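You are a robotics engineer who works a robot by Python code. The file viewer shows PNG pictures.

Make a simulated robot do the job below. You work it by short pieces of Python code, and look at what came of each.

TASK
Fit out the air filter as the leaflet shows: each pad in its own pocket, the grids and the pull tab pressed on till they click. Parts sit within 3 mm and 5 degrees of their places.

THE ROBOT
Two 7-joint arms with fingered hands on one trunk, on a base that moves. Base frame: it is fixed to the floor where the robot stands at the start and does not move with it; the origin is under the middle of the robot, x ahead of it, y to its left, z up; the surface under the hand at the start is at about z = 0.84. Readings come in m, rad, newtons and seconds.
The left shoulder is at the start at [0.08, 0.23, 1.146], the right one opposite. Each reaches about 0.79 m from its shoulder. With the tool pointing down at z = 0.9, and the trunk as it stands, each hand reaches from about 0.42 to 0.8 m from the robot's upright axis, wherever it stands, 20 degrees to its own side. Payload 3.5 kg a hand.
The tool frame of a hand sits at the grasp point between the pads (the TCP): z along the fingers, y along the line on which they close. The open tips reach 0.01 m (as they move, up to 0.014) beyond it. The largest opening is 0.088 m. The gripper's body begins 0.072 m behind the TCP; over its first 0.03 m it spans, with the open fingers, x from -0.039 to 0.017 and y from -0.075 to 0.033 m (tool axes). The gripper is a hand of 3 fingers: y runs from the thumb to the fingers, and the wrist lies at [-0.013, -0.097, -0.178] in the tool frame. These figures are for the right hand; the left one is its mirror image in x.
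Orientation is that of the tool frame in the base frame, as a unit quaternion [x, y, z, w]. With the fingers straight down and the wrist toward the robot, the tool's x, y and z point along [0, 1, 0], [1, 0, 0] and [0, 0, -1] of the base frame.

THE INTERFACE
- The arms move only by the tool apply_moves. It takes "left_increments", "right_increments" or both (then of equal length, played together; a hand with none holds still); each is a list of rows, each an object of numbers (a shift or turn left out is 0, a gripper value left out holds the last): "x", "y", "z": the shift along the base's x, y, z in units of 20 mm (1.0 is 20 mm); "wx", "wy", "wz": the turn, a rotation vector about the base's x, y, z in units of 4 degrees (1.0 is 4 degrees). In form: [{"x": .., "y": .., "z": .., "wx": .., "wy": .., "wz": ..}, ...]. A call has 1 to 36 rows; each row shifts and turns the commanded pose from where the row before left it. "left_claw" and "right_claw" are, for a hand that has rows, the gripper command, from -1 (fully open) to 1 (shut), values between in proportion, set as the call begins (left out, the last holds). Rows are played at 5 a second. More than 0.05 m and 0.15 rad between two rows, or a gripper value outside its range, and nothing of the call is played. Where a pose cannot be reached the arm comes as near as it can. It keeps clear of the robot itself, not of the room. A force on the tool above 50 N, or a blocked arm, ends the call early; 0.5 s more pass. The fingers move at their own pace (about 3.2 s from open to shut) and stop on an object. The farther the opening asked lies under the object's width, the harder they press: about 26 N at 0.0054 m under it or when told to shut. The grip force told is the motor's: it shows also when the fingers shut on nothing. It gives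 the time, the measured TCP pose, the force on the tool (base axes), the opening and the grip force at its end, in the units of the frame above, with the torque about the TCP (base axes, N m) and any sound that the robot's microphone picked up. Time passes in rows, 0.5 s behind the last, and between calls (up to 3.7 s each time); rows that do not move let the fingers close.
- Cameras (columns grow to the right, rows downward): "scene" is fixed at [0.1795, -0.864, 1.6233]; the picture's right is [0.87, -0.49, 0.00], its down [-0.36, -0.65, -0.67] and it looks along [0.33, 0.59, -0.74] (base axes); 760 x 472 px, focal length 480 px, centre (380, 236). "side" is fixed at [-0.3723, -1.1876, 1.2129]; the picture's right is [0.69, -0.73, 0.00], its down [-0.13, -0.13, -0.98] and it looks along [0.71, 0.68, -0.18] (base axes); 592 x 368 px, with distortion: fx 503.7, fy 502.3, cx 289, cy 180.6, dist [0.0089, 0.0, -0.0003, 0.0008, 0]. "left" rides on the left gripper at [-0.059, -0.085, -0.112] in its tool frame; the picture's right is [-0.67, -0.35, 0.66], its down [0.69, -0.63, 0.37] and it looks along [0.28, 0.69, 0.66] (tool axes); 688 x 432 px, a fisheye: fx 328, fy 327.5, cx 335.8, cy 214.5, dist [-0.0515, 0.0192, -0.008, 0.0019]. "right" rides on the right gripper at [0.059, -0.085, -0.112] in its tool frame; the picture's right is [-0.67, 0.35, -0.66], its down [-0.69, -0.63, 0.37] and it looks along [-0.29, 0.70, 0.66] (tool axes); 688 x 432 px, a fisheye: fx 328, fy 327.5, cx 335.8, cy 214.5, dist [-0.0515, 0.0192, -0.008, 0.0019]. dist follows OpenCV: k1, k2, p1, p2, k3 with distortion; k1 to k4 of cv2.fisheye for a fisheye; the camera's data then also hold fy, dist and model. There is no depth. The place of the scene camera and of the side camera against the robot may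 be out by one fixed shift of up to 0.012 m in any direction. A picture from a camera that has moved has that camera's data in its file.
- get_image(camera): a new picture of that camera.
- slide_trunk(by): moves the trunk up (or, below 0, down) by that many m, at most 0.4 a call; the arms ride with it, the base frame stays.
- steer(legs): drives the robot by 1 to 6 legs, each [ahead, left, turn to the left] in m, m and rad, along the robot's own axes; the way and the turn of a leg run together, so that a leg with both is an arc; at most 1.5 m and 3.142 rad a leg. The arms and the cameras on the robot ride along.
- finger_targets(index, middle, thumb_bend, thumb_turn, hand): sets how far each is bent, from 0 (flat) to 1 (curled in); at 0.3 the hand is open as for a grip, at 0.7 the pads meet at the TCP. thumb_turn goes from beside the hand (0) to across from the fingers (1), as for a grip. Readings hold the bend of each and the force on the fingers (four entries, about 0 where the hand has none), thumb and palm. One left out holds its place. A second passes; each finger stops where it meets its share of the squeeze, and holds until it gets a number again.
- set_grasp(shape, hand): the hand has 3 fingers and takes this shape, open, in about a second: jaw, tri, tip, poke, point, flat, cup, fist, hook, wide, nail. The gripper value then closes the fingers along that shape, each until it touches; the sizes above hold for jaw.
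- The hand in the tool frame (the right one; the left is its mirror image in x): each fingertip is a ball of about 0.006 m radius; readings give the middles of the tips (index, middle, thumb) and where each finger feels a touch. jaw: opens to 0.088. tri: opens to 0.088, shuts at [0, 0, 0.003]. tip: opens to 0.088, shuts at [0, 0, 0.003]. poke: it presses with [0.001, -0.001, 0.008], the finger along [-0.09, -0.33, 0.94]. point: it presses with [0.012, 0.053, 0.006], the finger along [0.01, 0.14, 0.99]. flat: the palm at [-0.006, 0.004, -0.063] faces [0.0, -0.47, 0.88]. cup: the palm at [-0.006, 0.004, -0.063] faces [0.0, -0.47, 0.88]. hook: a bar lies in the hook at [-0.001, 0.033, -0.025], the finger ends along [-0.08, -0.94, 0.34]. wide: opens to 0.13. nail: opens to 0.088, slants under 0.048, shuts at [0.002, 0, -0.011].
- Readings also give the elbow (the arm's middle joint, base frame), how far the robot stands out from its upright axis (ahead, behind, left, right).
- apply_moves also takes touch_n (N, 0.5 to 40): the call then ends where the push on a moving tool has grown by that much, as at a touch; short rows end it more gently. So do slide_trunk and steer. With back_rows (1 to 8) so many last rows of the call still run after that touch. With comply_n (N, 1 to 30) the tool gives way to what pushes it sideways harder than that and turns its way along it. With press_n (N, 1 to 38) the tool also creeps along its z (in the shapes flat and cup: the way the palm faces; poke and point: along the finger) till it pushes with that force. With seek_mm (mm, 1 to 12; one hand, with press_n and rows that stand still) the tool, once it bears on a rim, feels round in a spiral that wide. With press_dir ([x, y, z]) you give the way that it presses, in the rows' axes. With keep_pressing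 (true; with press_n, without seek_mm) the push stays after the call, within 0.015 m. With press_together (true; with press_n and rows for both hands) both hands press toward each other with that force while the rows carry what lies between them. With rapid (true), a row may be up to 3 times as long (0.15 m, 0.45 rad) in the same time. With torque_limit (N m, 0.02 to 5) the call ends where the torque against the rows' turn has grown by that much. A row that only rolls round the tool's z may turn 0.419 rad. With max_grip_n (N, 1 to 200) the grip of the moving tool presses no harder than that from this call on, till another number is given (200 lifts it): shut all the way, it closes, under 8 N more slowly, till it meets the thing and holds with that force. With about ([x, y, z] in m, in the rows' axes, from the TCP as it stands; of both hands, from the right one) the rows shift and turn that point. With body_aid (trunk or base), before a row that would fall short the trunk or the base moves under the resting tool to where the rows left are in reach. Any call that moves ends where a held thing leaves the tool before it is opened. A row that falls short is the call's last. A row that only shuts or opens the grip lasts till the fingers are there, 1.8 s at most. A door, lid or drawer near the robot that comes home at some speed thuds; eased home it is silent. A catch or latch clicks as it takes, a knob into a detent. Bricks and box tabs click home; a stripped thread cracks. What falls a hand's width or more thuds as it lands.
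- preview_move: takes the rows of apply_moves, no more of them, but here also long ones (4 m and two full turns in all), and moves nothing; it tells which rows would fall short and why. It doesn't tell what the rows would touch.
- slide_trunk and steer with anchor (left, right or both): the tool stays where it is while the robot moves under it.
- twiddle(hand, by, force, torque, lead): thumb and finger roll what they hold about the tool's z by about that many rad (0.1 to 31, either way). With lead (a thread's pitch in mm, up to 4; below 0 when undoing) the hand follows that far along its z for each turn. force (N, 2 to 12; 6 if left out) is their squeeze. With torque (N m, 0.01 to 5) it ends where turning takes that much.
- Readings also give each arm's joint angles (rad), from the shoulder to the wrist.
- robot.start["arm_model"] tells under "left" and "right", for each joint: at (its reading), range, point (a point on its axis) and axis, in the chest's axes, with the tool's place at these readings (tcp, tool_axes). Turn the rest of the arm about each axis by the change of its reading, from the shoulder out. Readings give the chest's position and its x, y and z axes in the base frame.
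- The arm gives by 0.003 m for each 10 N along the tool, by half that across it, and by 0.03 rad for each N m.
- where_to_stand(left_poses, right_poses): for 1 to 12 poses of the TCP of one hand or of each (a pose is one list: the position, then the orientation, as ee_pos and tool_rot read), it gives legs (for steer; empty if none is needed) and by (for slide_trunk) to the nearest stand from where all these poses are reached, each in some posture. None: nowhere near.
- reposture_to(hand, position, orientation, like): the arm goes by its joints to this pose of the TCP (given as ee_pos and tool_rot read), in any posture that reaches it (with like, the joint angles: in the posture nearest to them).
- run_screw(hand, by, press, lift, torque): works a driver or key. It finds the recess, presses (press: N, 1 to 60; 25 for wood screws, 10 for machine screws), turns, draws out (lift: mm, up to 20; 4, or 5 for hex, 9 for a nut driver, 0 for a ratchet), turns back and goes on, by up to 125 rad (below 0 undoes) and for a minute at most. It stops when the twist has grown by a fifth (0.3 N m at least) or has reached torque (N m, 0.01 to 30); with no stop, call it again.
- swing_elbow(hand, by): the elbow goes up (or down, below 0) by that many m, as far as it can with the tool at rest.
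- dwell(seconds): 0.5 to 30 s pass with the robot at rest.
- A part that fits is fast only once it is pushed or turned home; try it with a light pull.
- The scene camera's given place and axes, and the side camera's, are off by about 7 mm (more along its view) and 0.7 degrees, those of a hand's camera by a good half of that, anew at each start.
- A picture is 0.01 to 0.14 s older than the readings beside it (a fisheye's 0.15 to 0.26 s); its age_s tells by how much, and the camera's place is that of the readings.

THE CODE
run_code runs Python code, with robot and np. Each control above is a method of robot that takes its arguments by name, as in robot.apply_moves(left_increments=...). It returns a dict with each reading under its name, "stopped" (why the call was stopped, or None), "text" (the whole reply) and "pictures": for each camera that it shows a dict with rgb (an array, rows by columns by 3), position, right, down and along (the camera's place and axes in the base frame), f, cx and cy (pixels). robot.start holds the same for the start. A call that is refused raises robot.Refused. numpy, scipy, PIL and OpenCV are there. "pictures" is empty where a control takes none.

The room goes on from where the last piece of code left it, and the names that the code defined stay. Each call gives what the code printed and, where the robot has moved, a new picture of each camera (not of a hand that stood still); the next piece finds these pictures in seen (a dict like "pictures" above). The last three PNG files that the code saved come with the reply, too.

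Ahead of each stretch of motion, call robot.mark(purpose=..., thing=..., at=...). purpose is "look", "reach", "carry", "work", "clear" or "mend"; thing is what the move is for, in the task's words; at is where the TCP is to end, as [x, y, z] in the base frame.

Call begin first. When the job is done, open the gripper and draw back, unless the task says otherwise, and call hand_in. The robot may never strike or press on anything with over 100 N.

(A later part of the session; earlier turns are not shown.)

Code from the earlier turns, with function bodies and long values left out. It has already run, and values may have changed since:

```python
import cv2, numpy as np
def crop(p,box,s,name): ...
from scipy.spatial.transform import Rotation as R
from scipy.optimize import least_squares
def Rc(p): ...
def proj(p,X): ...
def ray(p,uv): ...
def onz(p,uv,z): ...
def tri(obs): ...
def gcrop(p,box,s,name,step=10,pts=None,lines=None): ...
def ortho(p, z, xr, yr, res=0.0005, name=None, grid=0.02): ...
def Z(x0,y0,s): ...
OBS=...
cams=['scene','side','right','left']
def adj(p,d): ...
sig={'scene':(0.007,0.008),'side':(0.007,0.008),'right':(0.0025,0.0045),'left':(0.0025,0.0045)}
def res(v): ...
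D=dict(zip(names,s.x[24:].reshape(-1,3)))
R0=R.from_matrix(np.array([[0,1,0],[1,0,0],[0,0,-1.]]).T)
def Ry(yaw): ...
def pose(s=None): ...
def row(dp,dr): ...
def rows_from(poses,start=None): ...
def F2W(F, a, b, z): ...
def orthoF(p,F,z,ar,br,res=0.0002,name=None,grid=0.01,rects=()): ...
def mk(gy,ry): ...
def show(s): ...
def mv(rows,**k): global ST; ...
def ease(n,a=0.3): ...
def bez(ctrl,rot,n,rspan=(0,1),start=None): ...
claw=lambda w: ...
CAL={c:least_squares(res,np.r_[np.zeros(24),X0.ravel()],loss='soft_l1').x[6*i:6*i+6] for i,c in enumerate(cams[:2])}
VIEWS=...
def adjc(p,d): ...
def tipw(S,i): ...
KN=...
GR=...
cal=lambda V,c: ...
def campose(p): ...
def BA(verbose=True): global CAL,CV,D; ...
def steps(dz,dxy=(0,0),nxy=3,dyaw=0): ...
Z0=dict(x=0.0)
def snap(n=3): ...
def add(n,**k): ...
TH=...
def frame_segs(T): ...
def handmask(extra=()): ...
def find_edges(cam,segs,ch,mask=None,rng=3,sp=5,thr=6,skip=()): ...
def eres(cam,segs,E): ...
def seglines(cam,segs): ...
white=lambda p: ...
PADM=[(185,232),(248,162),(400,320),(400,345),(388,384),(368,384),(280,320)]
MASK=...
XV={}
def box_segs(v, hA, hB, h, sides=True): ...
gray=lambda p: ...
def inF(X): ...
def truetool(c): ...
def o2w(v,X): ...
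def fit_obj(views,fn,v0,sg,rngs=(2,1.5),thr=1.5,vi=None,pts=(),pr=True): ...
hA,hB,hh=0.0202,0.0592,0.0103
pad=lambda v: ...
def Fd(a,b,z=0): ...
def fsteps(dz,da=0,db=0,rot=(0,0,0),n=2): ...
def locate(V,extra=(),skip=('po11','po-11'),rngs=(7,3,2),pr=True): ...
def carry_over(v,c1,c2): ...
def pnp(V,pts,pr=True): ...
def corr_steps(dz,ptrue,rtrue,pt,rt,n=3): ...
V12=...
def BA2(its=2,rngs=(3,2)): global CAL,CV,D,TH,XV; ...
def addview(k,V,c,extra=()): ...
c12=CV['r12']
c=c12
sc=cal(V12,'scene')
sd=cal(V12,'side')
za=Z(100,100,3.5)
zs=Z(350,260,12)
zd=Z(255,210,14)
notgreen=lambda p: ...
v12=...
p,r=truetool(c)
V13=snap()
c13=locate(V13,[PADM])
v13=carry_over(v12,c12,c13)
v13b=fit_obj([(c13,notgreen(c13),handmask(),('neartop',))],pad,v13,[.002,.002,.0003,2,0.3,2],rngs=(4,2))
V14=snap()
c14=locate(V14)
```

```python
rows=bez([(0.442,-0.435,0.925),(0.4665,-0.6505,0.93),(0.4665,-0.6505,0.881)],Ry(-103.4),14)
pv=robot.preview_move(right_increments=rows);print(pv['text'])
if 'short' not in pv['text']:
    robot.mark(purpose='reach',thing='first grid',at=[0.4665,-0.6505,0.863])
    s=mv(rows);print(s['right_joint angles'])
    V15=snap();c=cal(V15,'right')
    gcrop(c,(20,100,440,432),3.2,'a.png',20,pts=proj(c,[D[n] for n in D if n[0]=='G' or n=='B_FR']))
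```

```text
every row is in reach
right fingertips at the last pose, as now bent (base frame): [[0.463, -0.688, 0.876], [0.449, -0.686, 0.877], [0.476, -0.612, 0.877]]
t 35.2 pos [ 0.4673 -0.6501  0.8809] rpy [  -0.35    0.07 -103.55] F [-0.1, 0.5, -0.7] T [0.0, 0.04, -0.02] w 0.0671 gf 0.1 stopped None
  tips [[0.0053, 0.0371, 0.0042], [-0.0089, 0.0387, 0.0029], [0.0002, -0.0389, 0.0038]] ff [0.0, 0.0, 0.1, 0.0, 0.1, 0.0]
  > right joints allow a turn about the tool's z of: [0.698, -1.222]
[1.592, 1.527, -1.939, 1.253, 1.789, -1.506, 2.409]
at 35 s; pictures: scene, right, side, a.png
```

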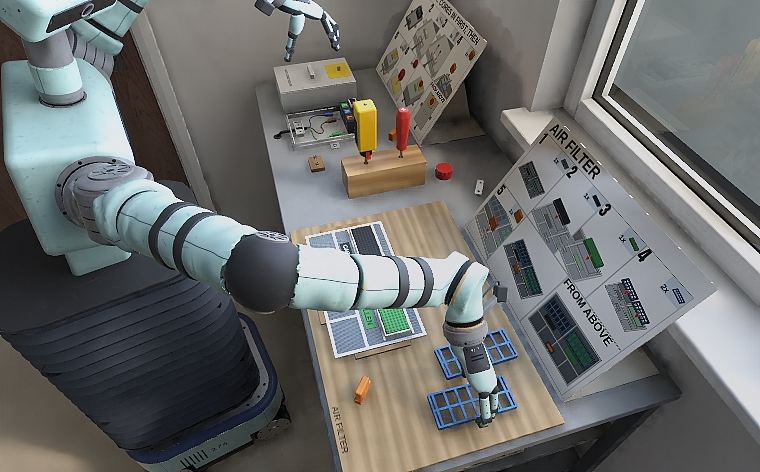

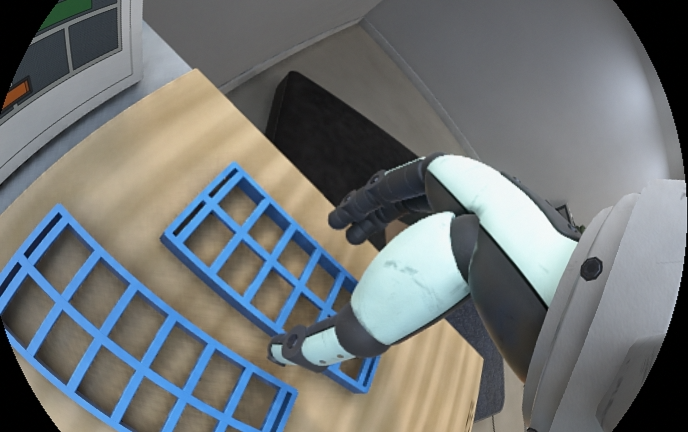

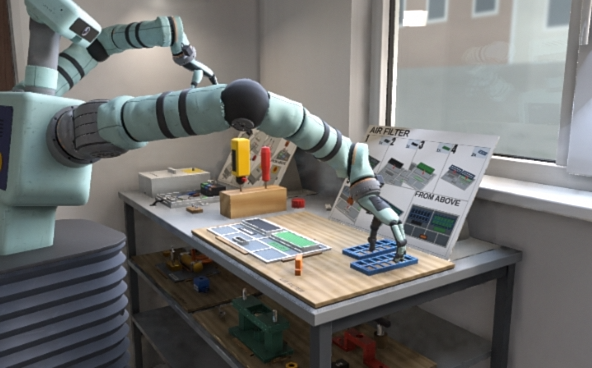

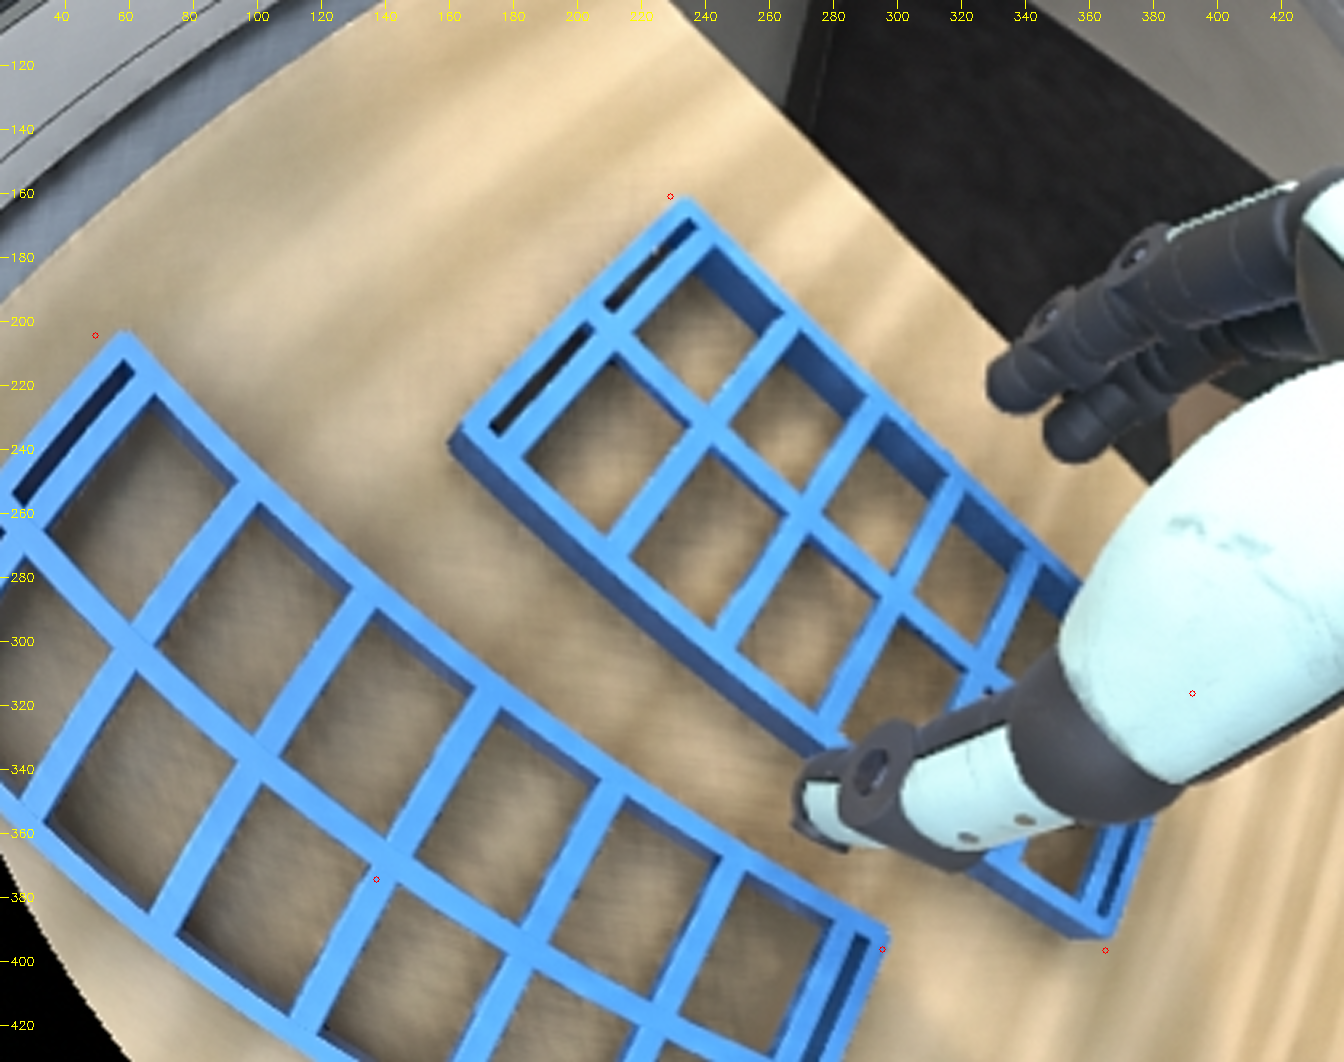

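```python
GD=dict(gA=0.0283,gB=0.0672,gt=0.003,gp=0.0202,gw=0.004,gh=0.0102)
def grid_segs(v,G=None):
    g=type('g',(),G or GD);S=[];e=0.001
    for s in(1,-1):
        S.append(((s*g.gA,-g.gB+e,0),(s*g.gA,g.gB-e,0),(-s,0,0),'o'))
        S.append(((-g.gA+e,s*g.gB,0),(g.gA-e,s*g.gB,0),(0,-s,0),'e'))
        for k in range(-3,3):
            b0=k*g.gp+g.gw/2;b1=(k+1)*g.gp-g.gw/2
            S.append(((s*(g.gA-g.gt),b0+2*e,0),(s*(g.gA-g.gt),b1-2*e,0),(s,0,0),'i'))
            S.append(((s*g.gw/2,b0+2*e,0),(s*g.gw/2,b1-2*e,0),(-s,0,0),'c'))
            S.append(((s*(g.gw/2+2*e),b0,0),(s*(g.gA-g.gt-2*e),b0,0),(0,-1,0),'bl'))
            S.append(((s*(g.gw/2+2*e),b1,0),(s*(g.gA-g.gt-2*e),b1,0),(0,1,0),'br'))
    Q=(R.from_euler('z',v[5],degrees=True)*R.from_euler('xy',v[3:5],degrees=True)).as_matrix()
    return np.array([s[0] for s in S])@Q.T+v[:3],np.array([s[1] for s in S])@Q.T+v[:3],np.array([s[2] for s in S])@Q.T,[s[3] for s in S]
blue=lambda p:p['rgb'][...,2].astype(float)
z=Z(20,100,3.2)
c15,x15=pnp(V15,[(D['G1c'],z(125,328)),(D['G2c'],z(685,195)),(D['G1m'],z(392,862)),(D['G1b'],z(890,932)),(D['G2a'],z(1109,937))])
c0=cal(V15,'right');sc=cal(V14,'scene');gk=list(GD)[:5]
x=np.r_[x15,0.5245,-0.582,-101,0.4665,-0.6492,-103.4,0.8642,[GD[k] for k in gk],0,0];x0=x.copy();x0[:6]=0
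sgm=np.r_[[.003]*3,[.012]*3,.002,.002,1,.002,.002,1,.0004,[.001]*5,.5,.5]
def unp(x):
    G=dict(GD);G.update(zip(gk,x[13:18]))
    return adj(c0,x[:6]),[np.array([x[6],x[7],x[12],0,0,x[8]]),np.array([x[9],x[10],x[12],0,0,x[11]])],G
for rg in(4,2,2):
    c,gs,G=unp(x)
    EE=[[find_edges(c,grid_segs(g,G),blue(c),handmask(),rg,sp=5,thr=8),find_edges(sc,grid_segs(g,G),blue(sc),None,1,sp=3,thr=8)] for g in gs]
    def rs(x):
        c,gs,G=unp(x);r=[(x-x0)/sgm]
        for g,E in zip(gs,EE):
            sg=grid_segs(g,G);r+=[(eres(c,sg,E[0])-x[18])/.5,(eres(sc,sg,E[1])-x[19])/.5]
        return np.concatenate(r)
    x=least_squares(rs,x,loss='soft_l1',x_scale='jac').x
c15,gs,GD=unp(x);print(x[:6],gs,GD,x[18:],np.median(np.abs(rs(x)))*.5)
p,r=truetool(c15);print(p,(r*R0.inv()).as_euler('xyz',degrees=True),r.inv().apply(gs[1][:3]-p))
def botl(v): return [o2w(v,np.linspace((-GD['gA'],-GD['gB'],-GD['gh']),(-GD['gA'],GD['gB'],-GD['gh']),14))]
gcrop(c15,(20,100,440,432),3.2,'a.png',20,lines=seglines(c15,grid_segs(gs[0]))+seglines(c15,grid_segs(gs[1]))+[proj(c15,botl(gs[1])[0])])
```

```text
corr [ 0.001   0.0029  0.0025  0.0046 -0.0063  0.0055] res [[-0.9, 0.1], [0.1, 0.1], [0.8, -0.8], [-0.0, 0.3], [-0.1, 0.2]] tool [ 0.4673 -0.648   0.8827] [  -0.17    0.28 -103.3 ]
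[ 0.0013  0.0037  0.002  -0.0018 -0.0053  0.003 ] [array([   0.5248,   -0.5817,    0.8642,    0.    ,    0.    , -100.5957]), array([   0.4665,   -0.6493,    0.8642,    0.    ,    0.    , -103.7   ])] {'gA': np.float64(0.028386443272098875), 'gB': np.float64(0.06723447577991133), 'gt': np.float64(0.0024471052191283277), 'gp': np.float64(0.019946290558518293), 'gw': np.float64(0.0032145874492114346), 'gh': 0.0102} [0.8671 0.2918] 0.10138689721675087
[ 0.4673 -0.6477  0.8828] [  -0.1398   -0.0875 -103.4508] [-0.0004  0.0017  0.0186]
at 35 s; pictures: a.png
```

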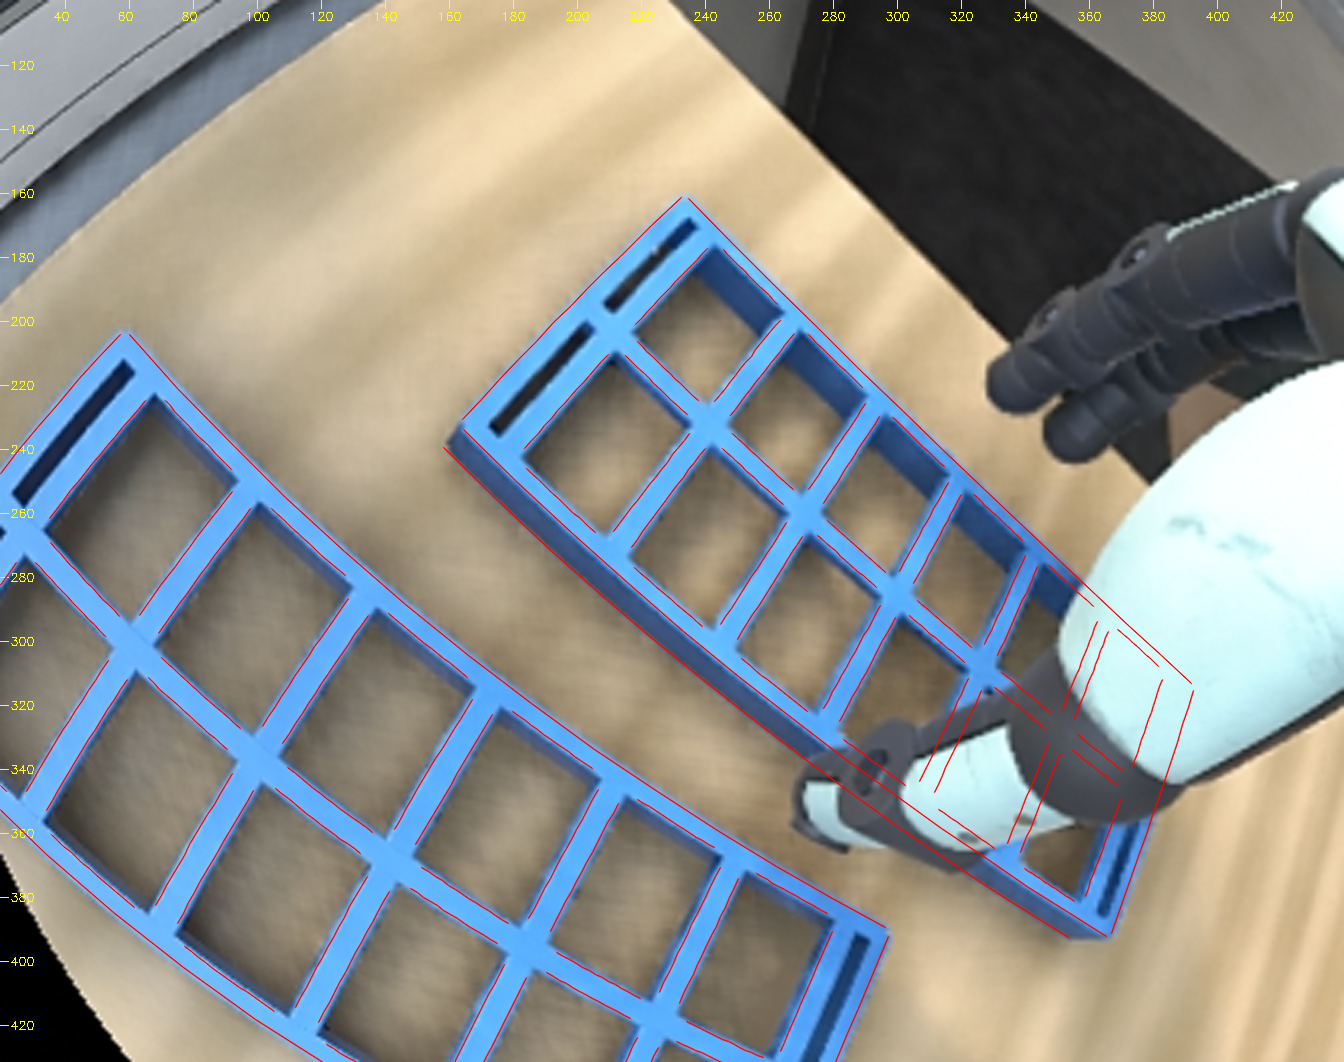

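```python
def grid_cam(V,gs,x0=None,rngs=(8,4,2)):
    c0=cal(V,'right');x=np.r_[np.zeros(6) if x0 is None else x0,0.8]
    for rg in rngs:
        c=adj(c0,x[:6]);EE=[find_edges(c,grid_segs(g),blue(c),handmask(),rg,sp=5,thr=8) for g in gs]
        f=lambda x:np.concatenate([x[:6]/np.array([.003]*3+[.012]*3),(x[6:]-.8)/.1]+[(eres(adj(c0,x[:6]),grid_segs(g),E)-x[6])/.5 for g,E in zip(gs,EE)])
        x=least_squares(f,x,loss='soft_l1',x_scale='jac').x
    c=adj(c0,x[:6]);p,r=truetool(c);print('corr',x,round(float(np.median(np.abs(f(x)))*.5),2),'tool',p,(r*R0.inv()).as_euler('xyz',degrees=True))
    return c,x[:6]
x15=x[:6]
s=mv(corr_steps([4,4,4,3,2,1],p,r,(0.4662,-0.6500,0.8647),Ry(-103.9)),touch_n=3)
V16=snap();c16,x16=grid_cam(V16,gs,x15);p,r=truetool(c16);print(r.inv().apply(gs[1][:3]-p))
```

```text
t 36.7 pos [ 0.4657 -0.6532  0.8633] rpy [  -0.48    0.17 -104.02] F [0.3, 0.0, -0.3] T [0.01, 0.01, 0.0] w 0.0671 gf 0.0 stopped None
  tips [[0.0053, 0.0371, 0.0042], [-0.0089, 0.0387, 0.0029], [0.0002, -0.0389, 0.0038]] ff [0.0, 0.1, 0.0, 0.0, 0.0, 0.0]
  > right joints allow a turn about the tool's z of: [0.698, -1.222]
corr [ 0.0025  0.0045  0.0018 -0.0053 -0.0055 -0.0023  0.8786] 0.11 tool [ 0.4667 -0.6505  0.8649] [  -0.1709   -0.2411 -104.113 ]
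[-0.0005 -0.0012  0.0007]
at 37 s; pictures: scene, right, side
```

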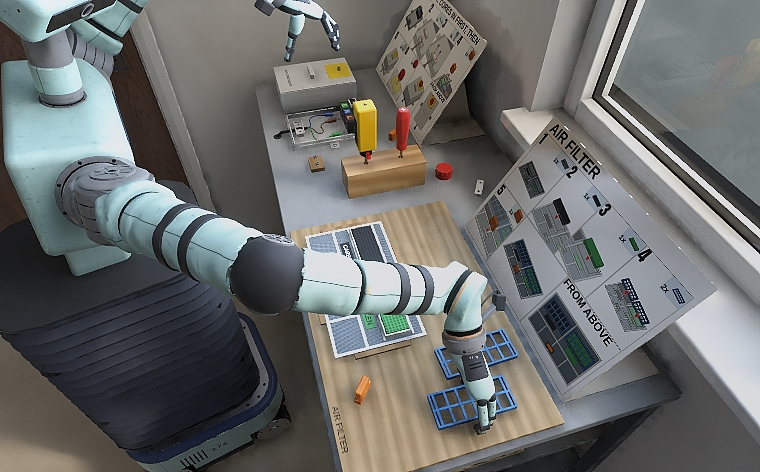

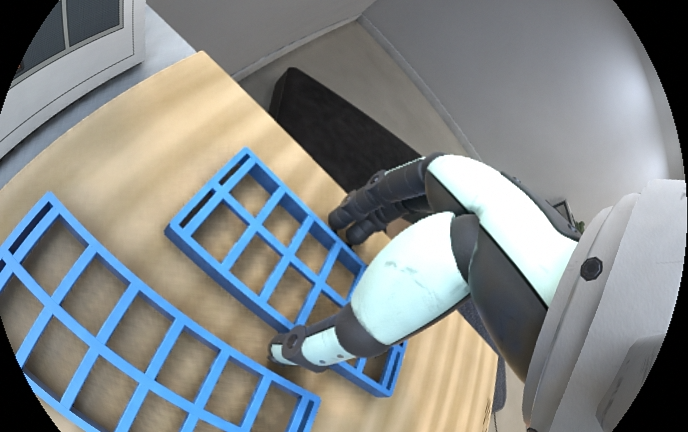

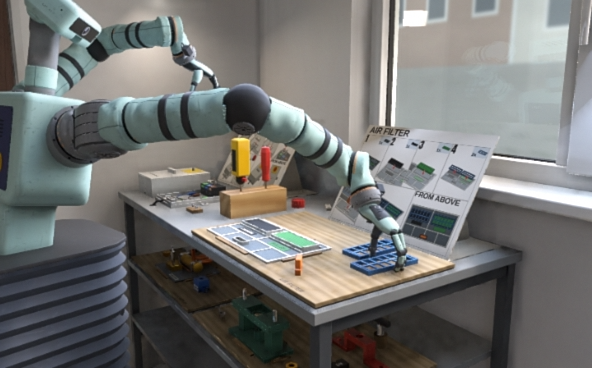

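```python
s=mv(steps([-0.6])+[Z0]*3,right_claw=1,max_grip_n=22)
V17=snap();c17,x17=grid_cam(V17,gs[:1],x16)
def fit_grid(c,v0,sg=(.003,.003,.003,5,5,5),rngs=(5,3,2),extra=()):
    v0=np.array(v0,float);x=np.r_[v0,0.8]
    for rg in rngs:
        E=find_edges(c,grid_segs(x[:6]),blue(c),handmask(),rg,sp=3,thr=8,skip=extra)
        f=lambda x:np.concatenate([(x[:6]-v0)/np.array(sg),(x[6:]-.8)/.3,(eres(c,grid_segs(x[:6]),E)-x[6])/.4])
        so=least_squares(f,x,loss='cauchy' if rg<4 else 'soft_l1',x_scale='jac');x=so.x
    p,r=truetool(c)
    print('grid',x,len(E),round(float(np.median(np.abs(f(x)))*.4),2),'sd',np.sqrt(np.diag(np.linalg.inv(so.jac.T@so.jac))),'in tool',r.inv().apply(x[:3]-p))
    return x[:6]
g17=fit_grid(c17,gs[1])
gcrop(c17,(140,120,440,420),4,'a.png',20,lines=seglines(c17,grid_segs(g17)))
```

```text
t 38.5 pos [ 0.4668 -0.6533  0.8625] rpy [  -0.47    0.06 -104.02] F [-0.7, -0.9, 1.3] T [-0.07, 0.03, 0.04] w 0.0483 gf 21.6 stopped None
  tips [[0.0048, 0.0319, 0.0031], [-0.0097, 0.032, 0.0031], [0.0008, -0.0322, 0.0029]] ff [13.9, 9.0, 0.1, 0.0, 21.2, 0.0]
  > right joints allow a turn about the tool's z of: [0.698, -1.222]
corr [ 0.0026  0.0021  0.0015  0.0001 -0.0035 -0.0003  0.8933] 0.08 tool [ 0.4668 -0.6506  0.8635] [  -0.269    -0.1795 -104.118 ]
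grid [   0.4659   -0.6522    0.8641   -0.3672   -0.0148 -104.7498    0.9173] 392 0.2 sd [0.     0.0001 0.0001 0.0814 0.1202 0.0492 0.033 ] in tool [-0.0004  0.0018 -0.0006]
at 39 s; pictures: scene, right, side, a.png
```

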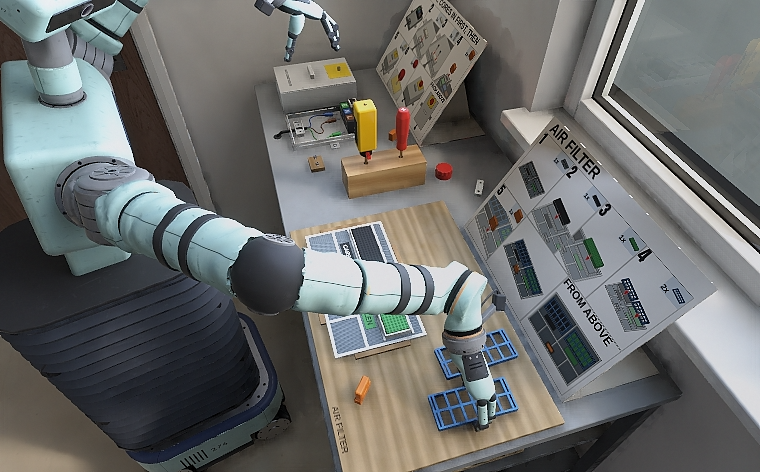

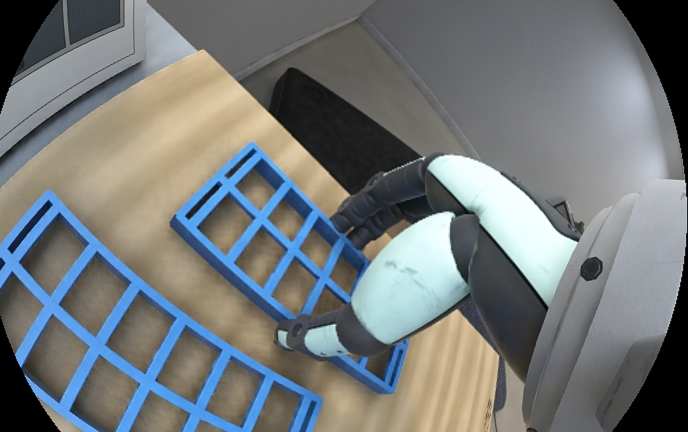

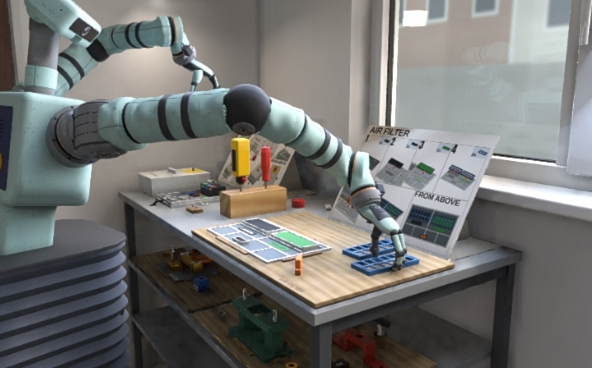

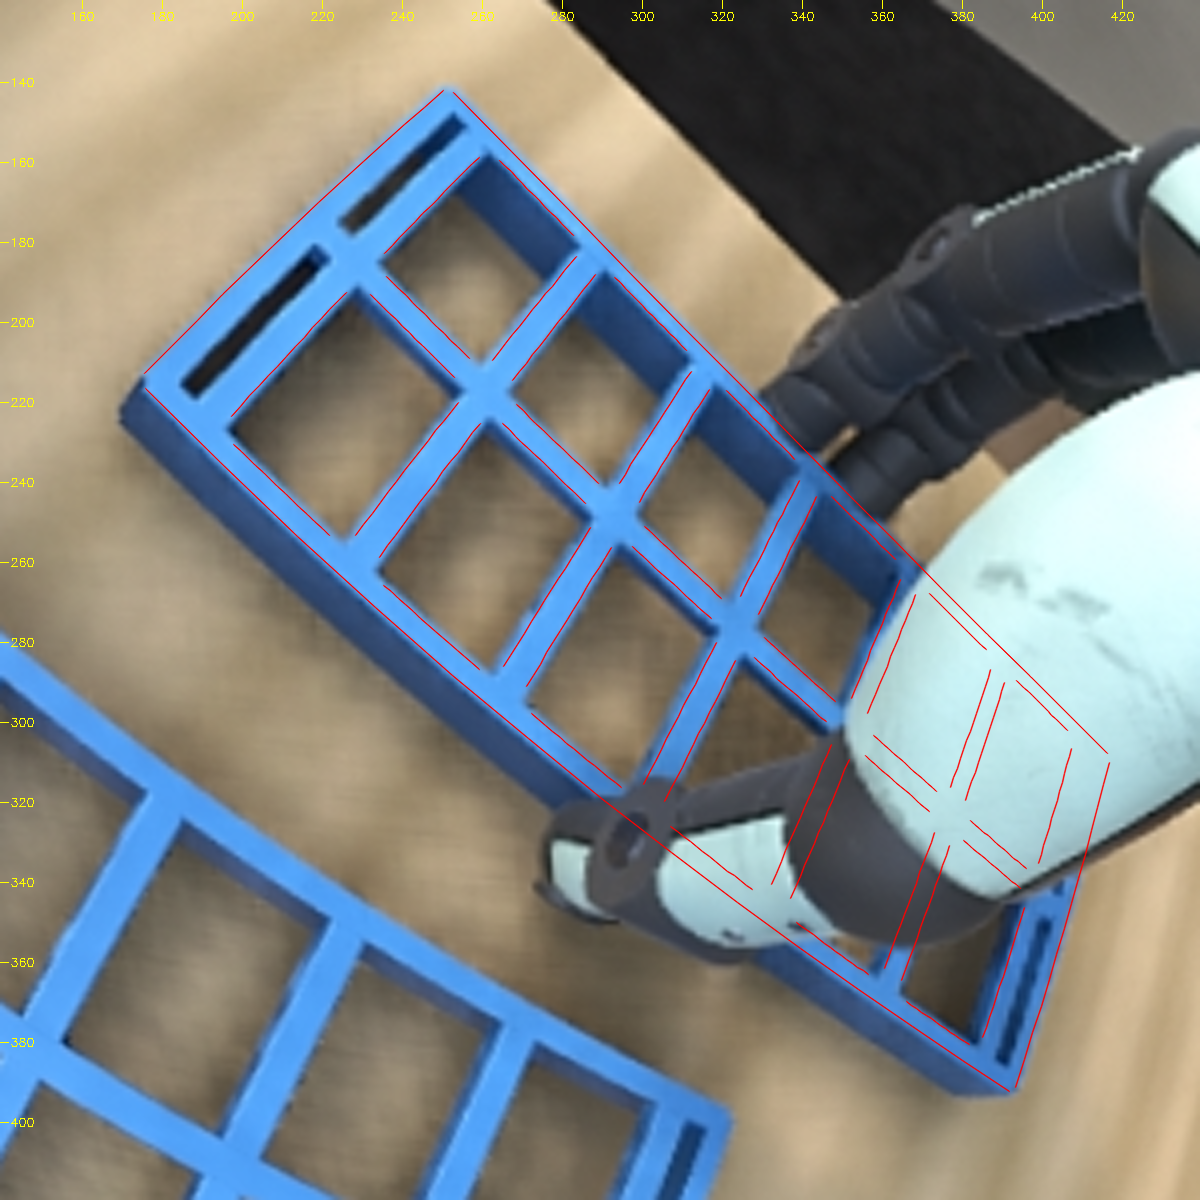

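```python
p,r=pose()
rows=bez([(p[0],p[1],0.935),(p[0],p[1]+0.03,0.93),(0.475,-0.30,0.925),(0.4706,-0.2792,0.92),(0.4706,-0.2792,0.884)],Ry(-11.9),20,rspan=(0.15,0.92))
pv=robot.preview_move(right_increments=rows);print(pv['text'])
GRM=[(166,225),(251,138),(420,305),(396,397),(375,397),(275,325)]
if 'short' not in pv['text']:
    robot.mark(purpose='carry',thing='first grid',at=[0.4706,-0.2792,0.871])
    s=mv(rows)
    V18=snap();c18=locate(V18,[GRM]);g18=fit_grid(c18,carry_over(g17,c17,c18))
    print('offset',inF(g18)-[TH['ac'],TH['bc'],TH['zp']+0.0102],g18[3:5],g18[5]-TH['yaw'])
    gcrop(c18,(120,110,440,420),4,'a.png',20,lines=seglines(c18,grid_segs(g18))+seglines(c18,frame_segs(TH)))
```

```text
every row is in reach
right fingertips at the last pose, as now bent (base frame): [[0.502, -0.28, 0.88], [0.499, -0.294, 0.88], [0.438, -0.272, 0.88]]
t 43.0 pos [ 0.4684 -0.278   0.8838] rpy [  0.23   0.11 -11.86] F [0.4, -0.2, -0.1] T [0.02, -0.02, 0.0] w 0.0473 gf 22.2 stopped None
  tips [[0.0053, 0.0319, 0.0032], [-0.0097, 0.032, 0.0031], [0.0008, -0.0322, 0.0029]] ff [13.2, 8.5, 0.0, 0.0, 21.6, 0.0]
  > right joints allow a turn about the tool's z of: [0.873, -0.698]
cam corr [ 0.0016 -0.0003  0.0003  0.0044  0.0015 -0.0033] 360 0.11 tool [ 0.4679 -0.2784  0.8842] [  0.47   0.08 -11.91]
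grid [  0.4694  -0.2795   0.8848   1.1675   0.4146 -12.1198   0.8446] 342 0.13 sd [0.0001 0.     0.0001 0.0987 0.1122 0.0551 0.0318] in tool [-0.0008  0.0017 -0.0007]
offset [-0.0007  0.0003  0.0053] [1.1675 0.4146] 0.6182986231650798
at 43 s; pictures: scene, right, side, a.png
```

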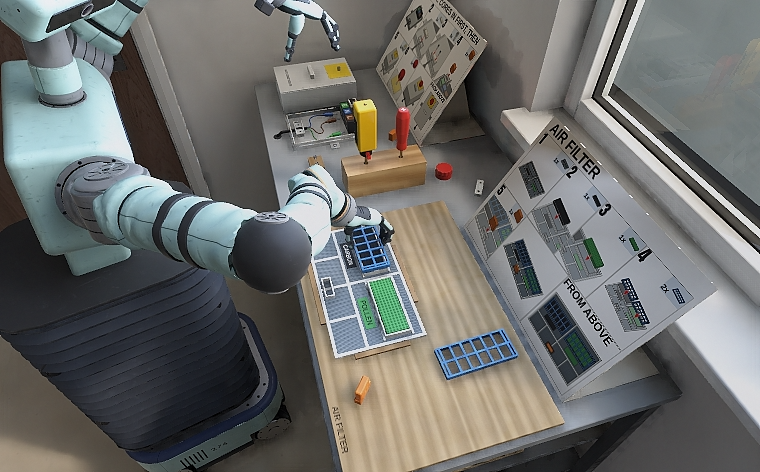

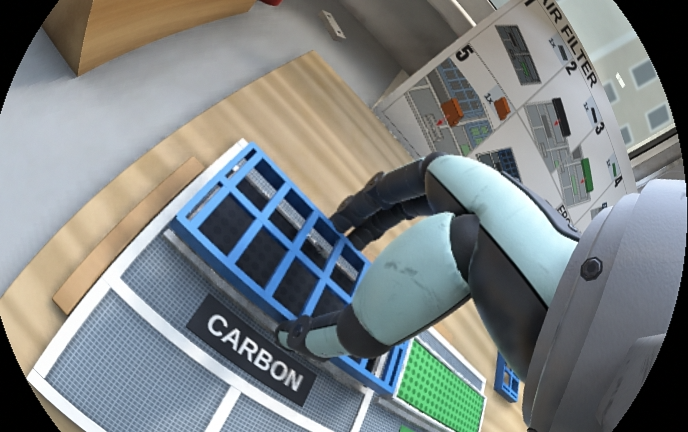

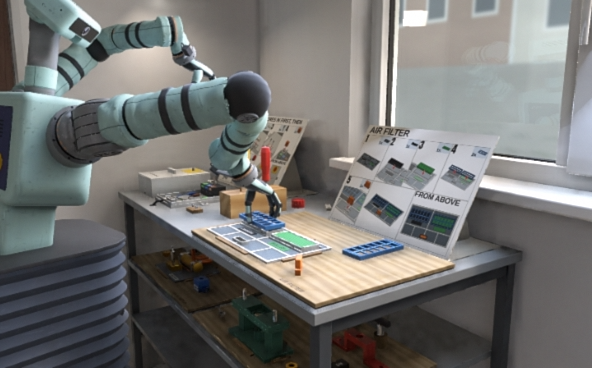

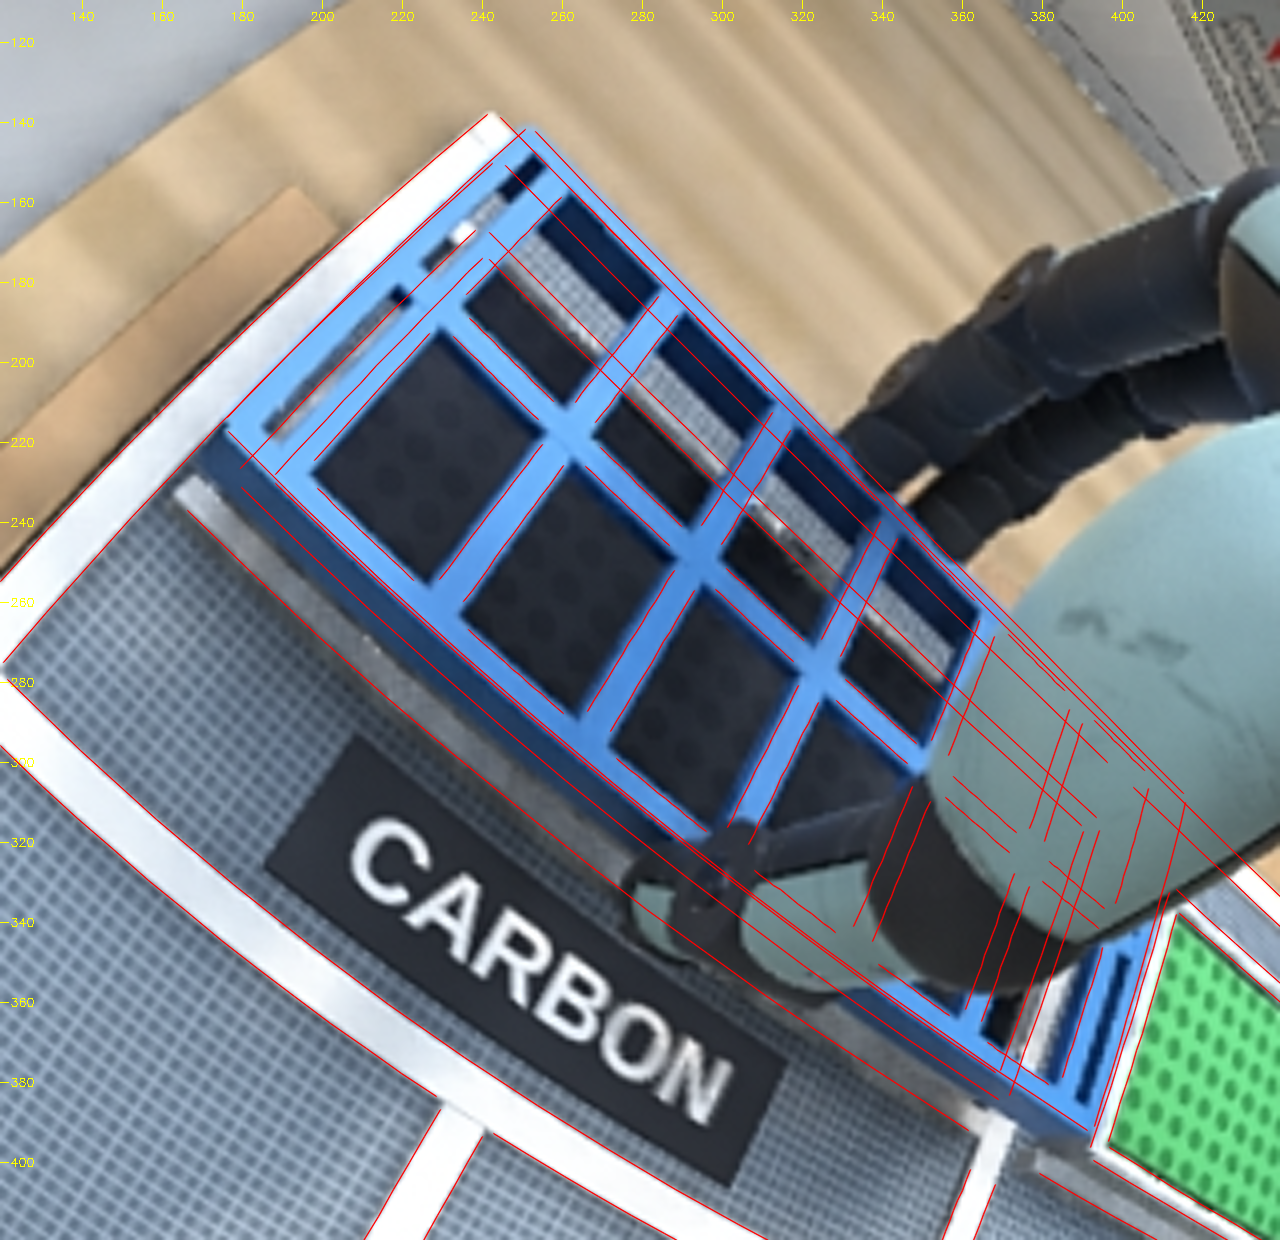

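```python
def gcheck(gp,cp,side,name='a.png',extra=()):
    V=snap();c=locate(V,[GRM]+list(extra),skip=('po11','po-11')+(('po1','pi1','pe1','led1') if side<0 else ()));g=fit_grid(c,carry_over(gp,cp,c))
    print('offset mm',1000*(inF(g)-[TH['ac'],side*TH['bc'],TH['zp']+0.0102]),'tilt',g[3:5],'yaw',round(g[5]-TH['yaw'],2))
    gcrop(c,(120,100,440,420),3.5,name,20,lines=seglines(c,grid_segs(g))[:2])
    return V,c,g
s=mv(fsteps([-2,-1.3,-0.7],0.7,-0.3,(-0.9,-0.3,-0.55)),touch_n=3)
V19,c19,g19=gcheck(g18,c18,1)
```

```text
t 43.7 pos [ 0.4709 -0.2787  0.8809] rpy [ -0.3   -0.2  -12.34] F [0.5, 0.3, 0.9] T [-0.03, 0.01, 0.0] w 0.0473 gf 21.8 stopped None
  tips [[0.0053, 0.0319, 0.0032], [-0.0097, 0.032, 0.0031], [0.0008, -0.0322, 0.0029]] ff [13.1, 8.5, 0.1, 0.0, 21.6, 0.0]
  > right joints allow a turn about the tool's z of: [0.698, -0.698]
cam corr [-0.0009 -0.001   0.0031  0.005   0.0011  0.0056] 363 0.11 tool [ 0.4684 -0.2793  0.8822] [  0.02  -0.24 -12.07]
grid [  0.4701  -0.2805   0.8826   1.0331  -0.0429 -12.151    0.7939] 381 0.14 sd [0.0001 0.     0.0001 0.0889 0.1062 0.052  0.0296] in tool [-0.0009  0.0019 -0.0003]
offset mm [ 0.2283 -0.5227  2.9766] tilt [ 1.0331 -0.0429] yaw 0.59
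at 44 s; pictures: scene, right, side, a.png
```

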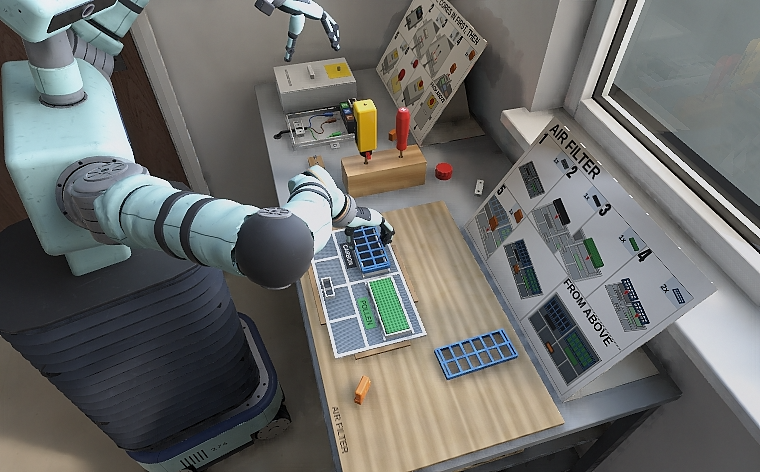

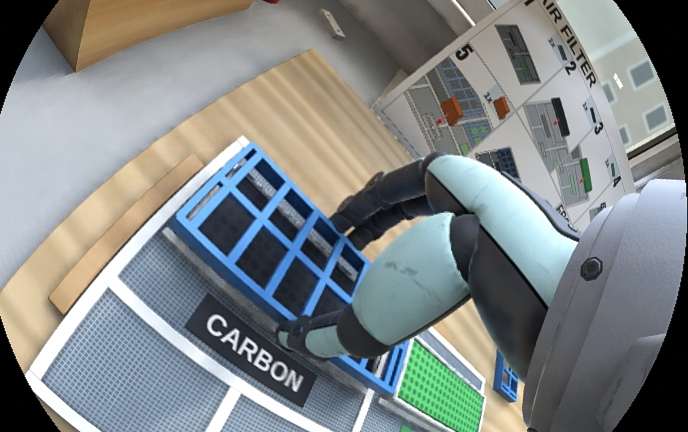

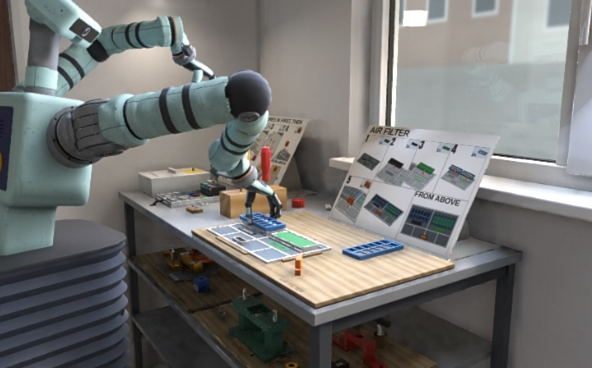

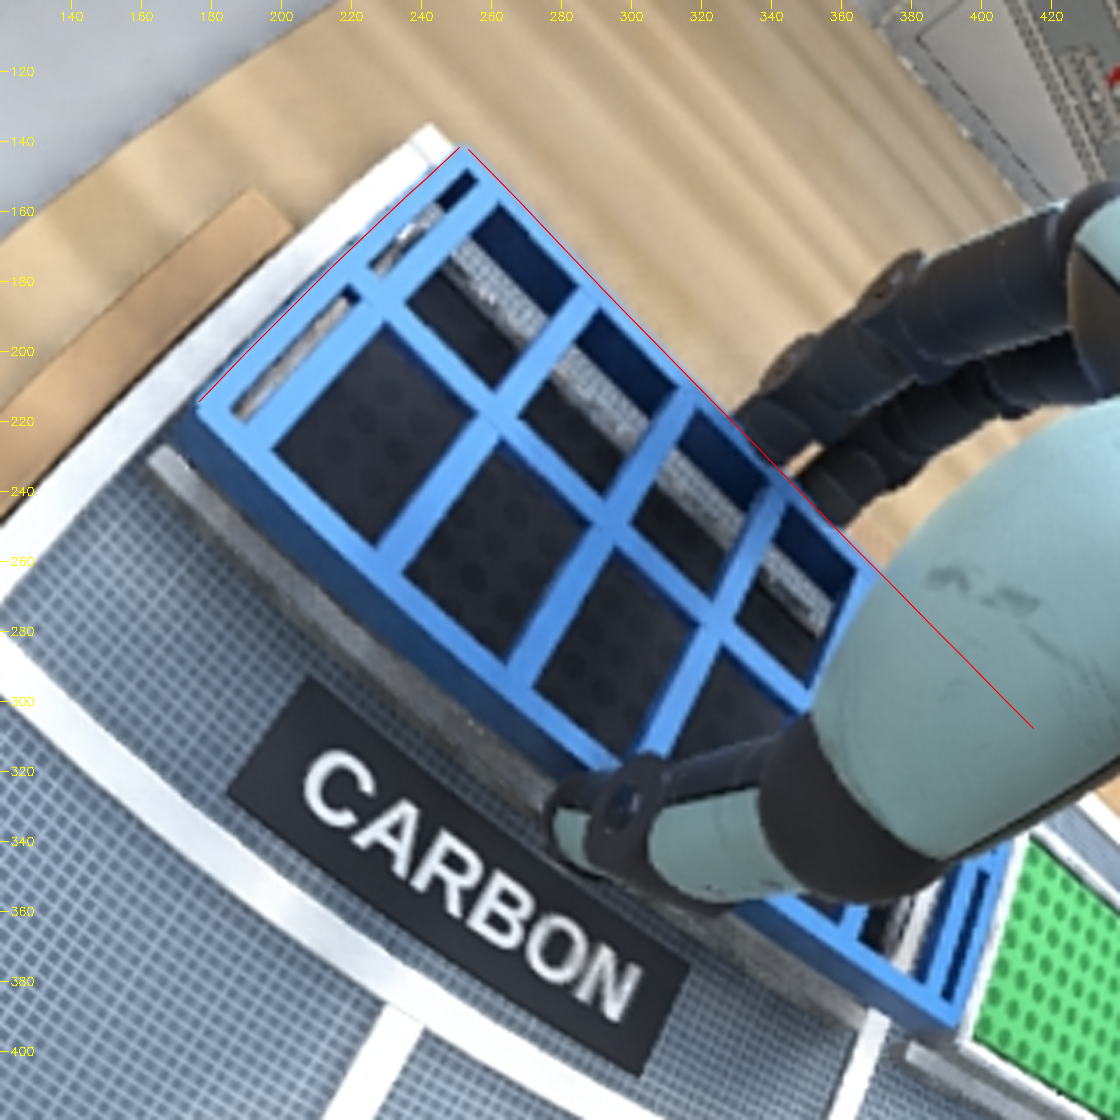

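```python
V19,c19,g19=gcheck(g18,c18,1)
print(V19['right']['age_s'])
```

```text
cam corr [-0.0009 -0.001   0.0031  0.005   0.0013  0.0056] 363 0.13 tool [ 0.4684 -0.2793  0.8822] [  0.01  -0.23 -12.08]
grid [  0.4701  -0.2805   0.8825   1.0363  -0.0398 -12.1462   0.8017] 379 0.14 sd [0.0001 0.     0.0001 0.0884 0.1053 0.0517 0.0296] in tool [-0.0008  0.0019 -0.0003]
offset mm [ 0.2321 -0.5188  2.9668] tilt [ 1.0363 -0.0398] yaw 0.59
0.254
at 44 s; pictures: a.png
```

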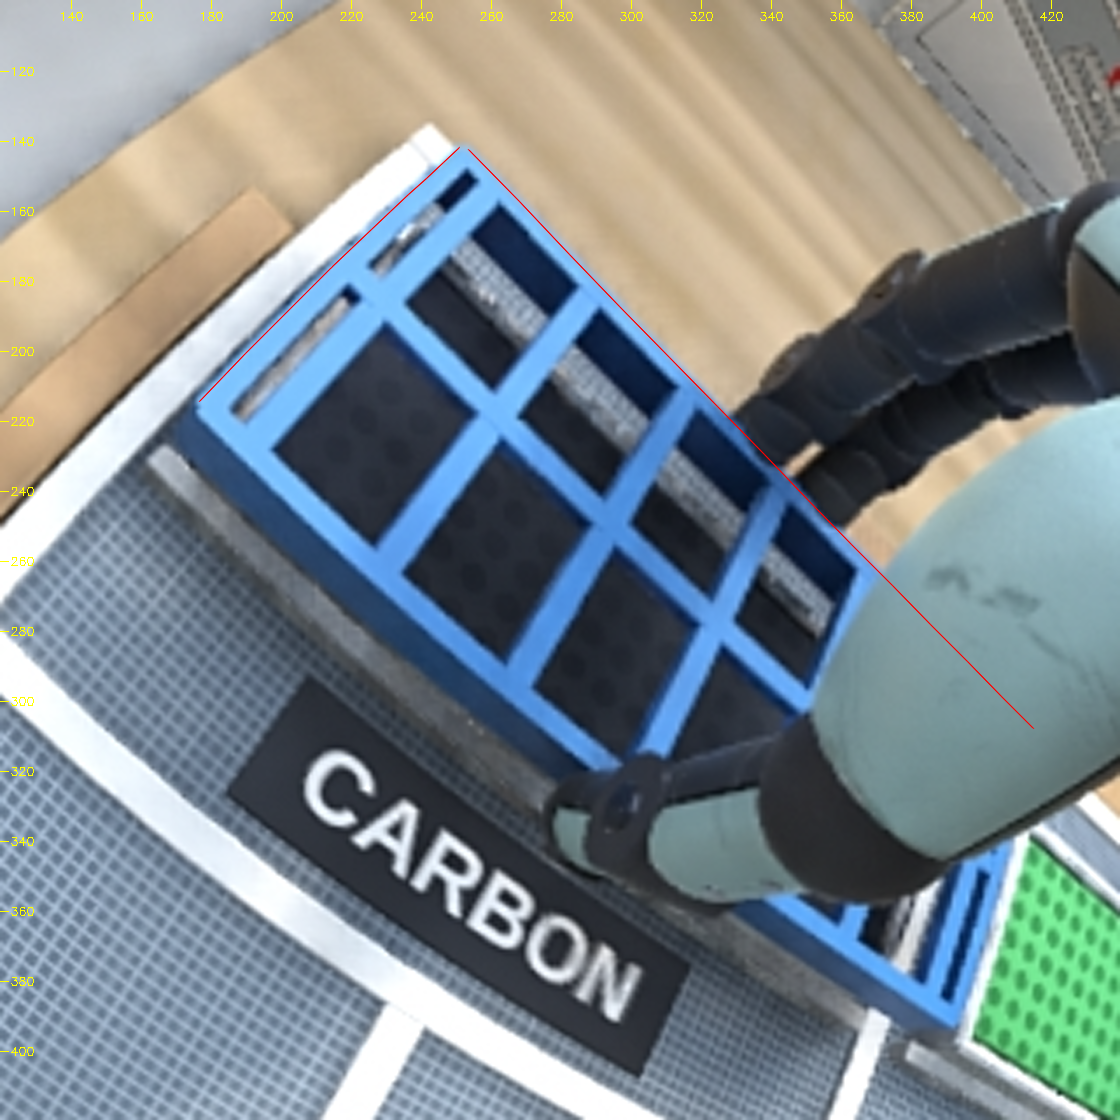

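```python
ST=robot.dwell(seconds=0.5);show(ST)
V19,c19,g19=gcheck(g18,c18,1)
```

```text
t 44.2 pos [ 0.4707 -0.279   0.8808] rpy [ -0.3   -0.2  -12.34] F [1.0, 0.2, -0.3] T [0.0, 0.0, 0.0] w 0.0473 gf 21.9 stopped None
  tips [[0.0053, 0.0319, 0.0032], [-0.0097, 0.032, 0.0031], [0.0008, -0.0322, 0.0029]] ff [13.1, 8.5, 0.0, 0.1, 21.6, 0.0]
cam corr [-0.0001 -0.0003  0.0018  0.0037  0.0006 -0.0011] 368 0.14 tool [ 0.4687 -0.2795  0.881 ] [ -0.05  -0.28 -12.47]
grid [  0.4702  -0.2807   0.8815   0.7077  -0.0115 -12.6724   0.8151] 388 0.13 sd [0.0001 0.     0.0001 0.0742 0.0952 0.0462 0.0281] in tool [-0.0008  0.0018 -0.0005]
offset mm [ 0.4163 -0.669   1.9714] tilt [ 0.7077 -0.0115] yaw 0.07
at 44 s; pictures: scene, side, a.png
```

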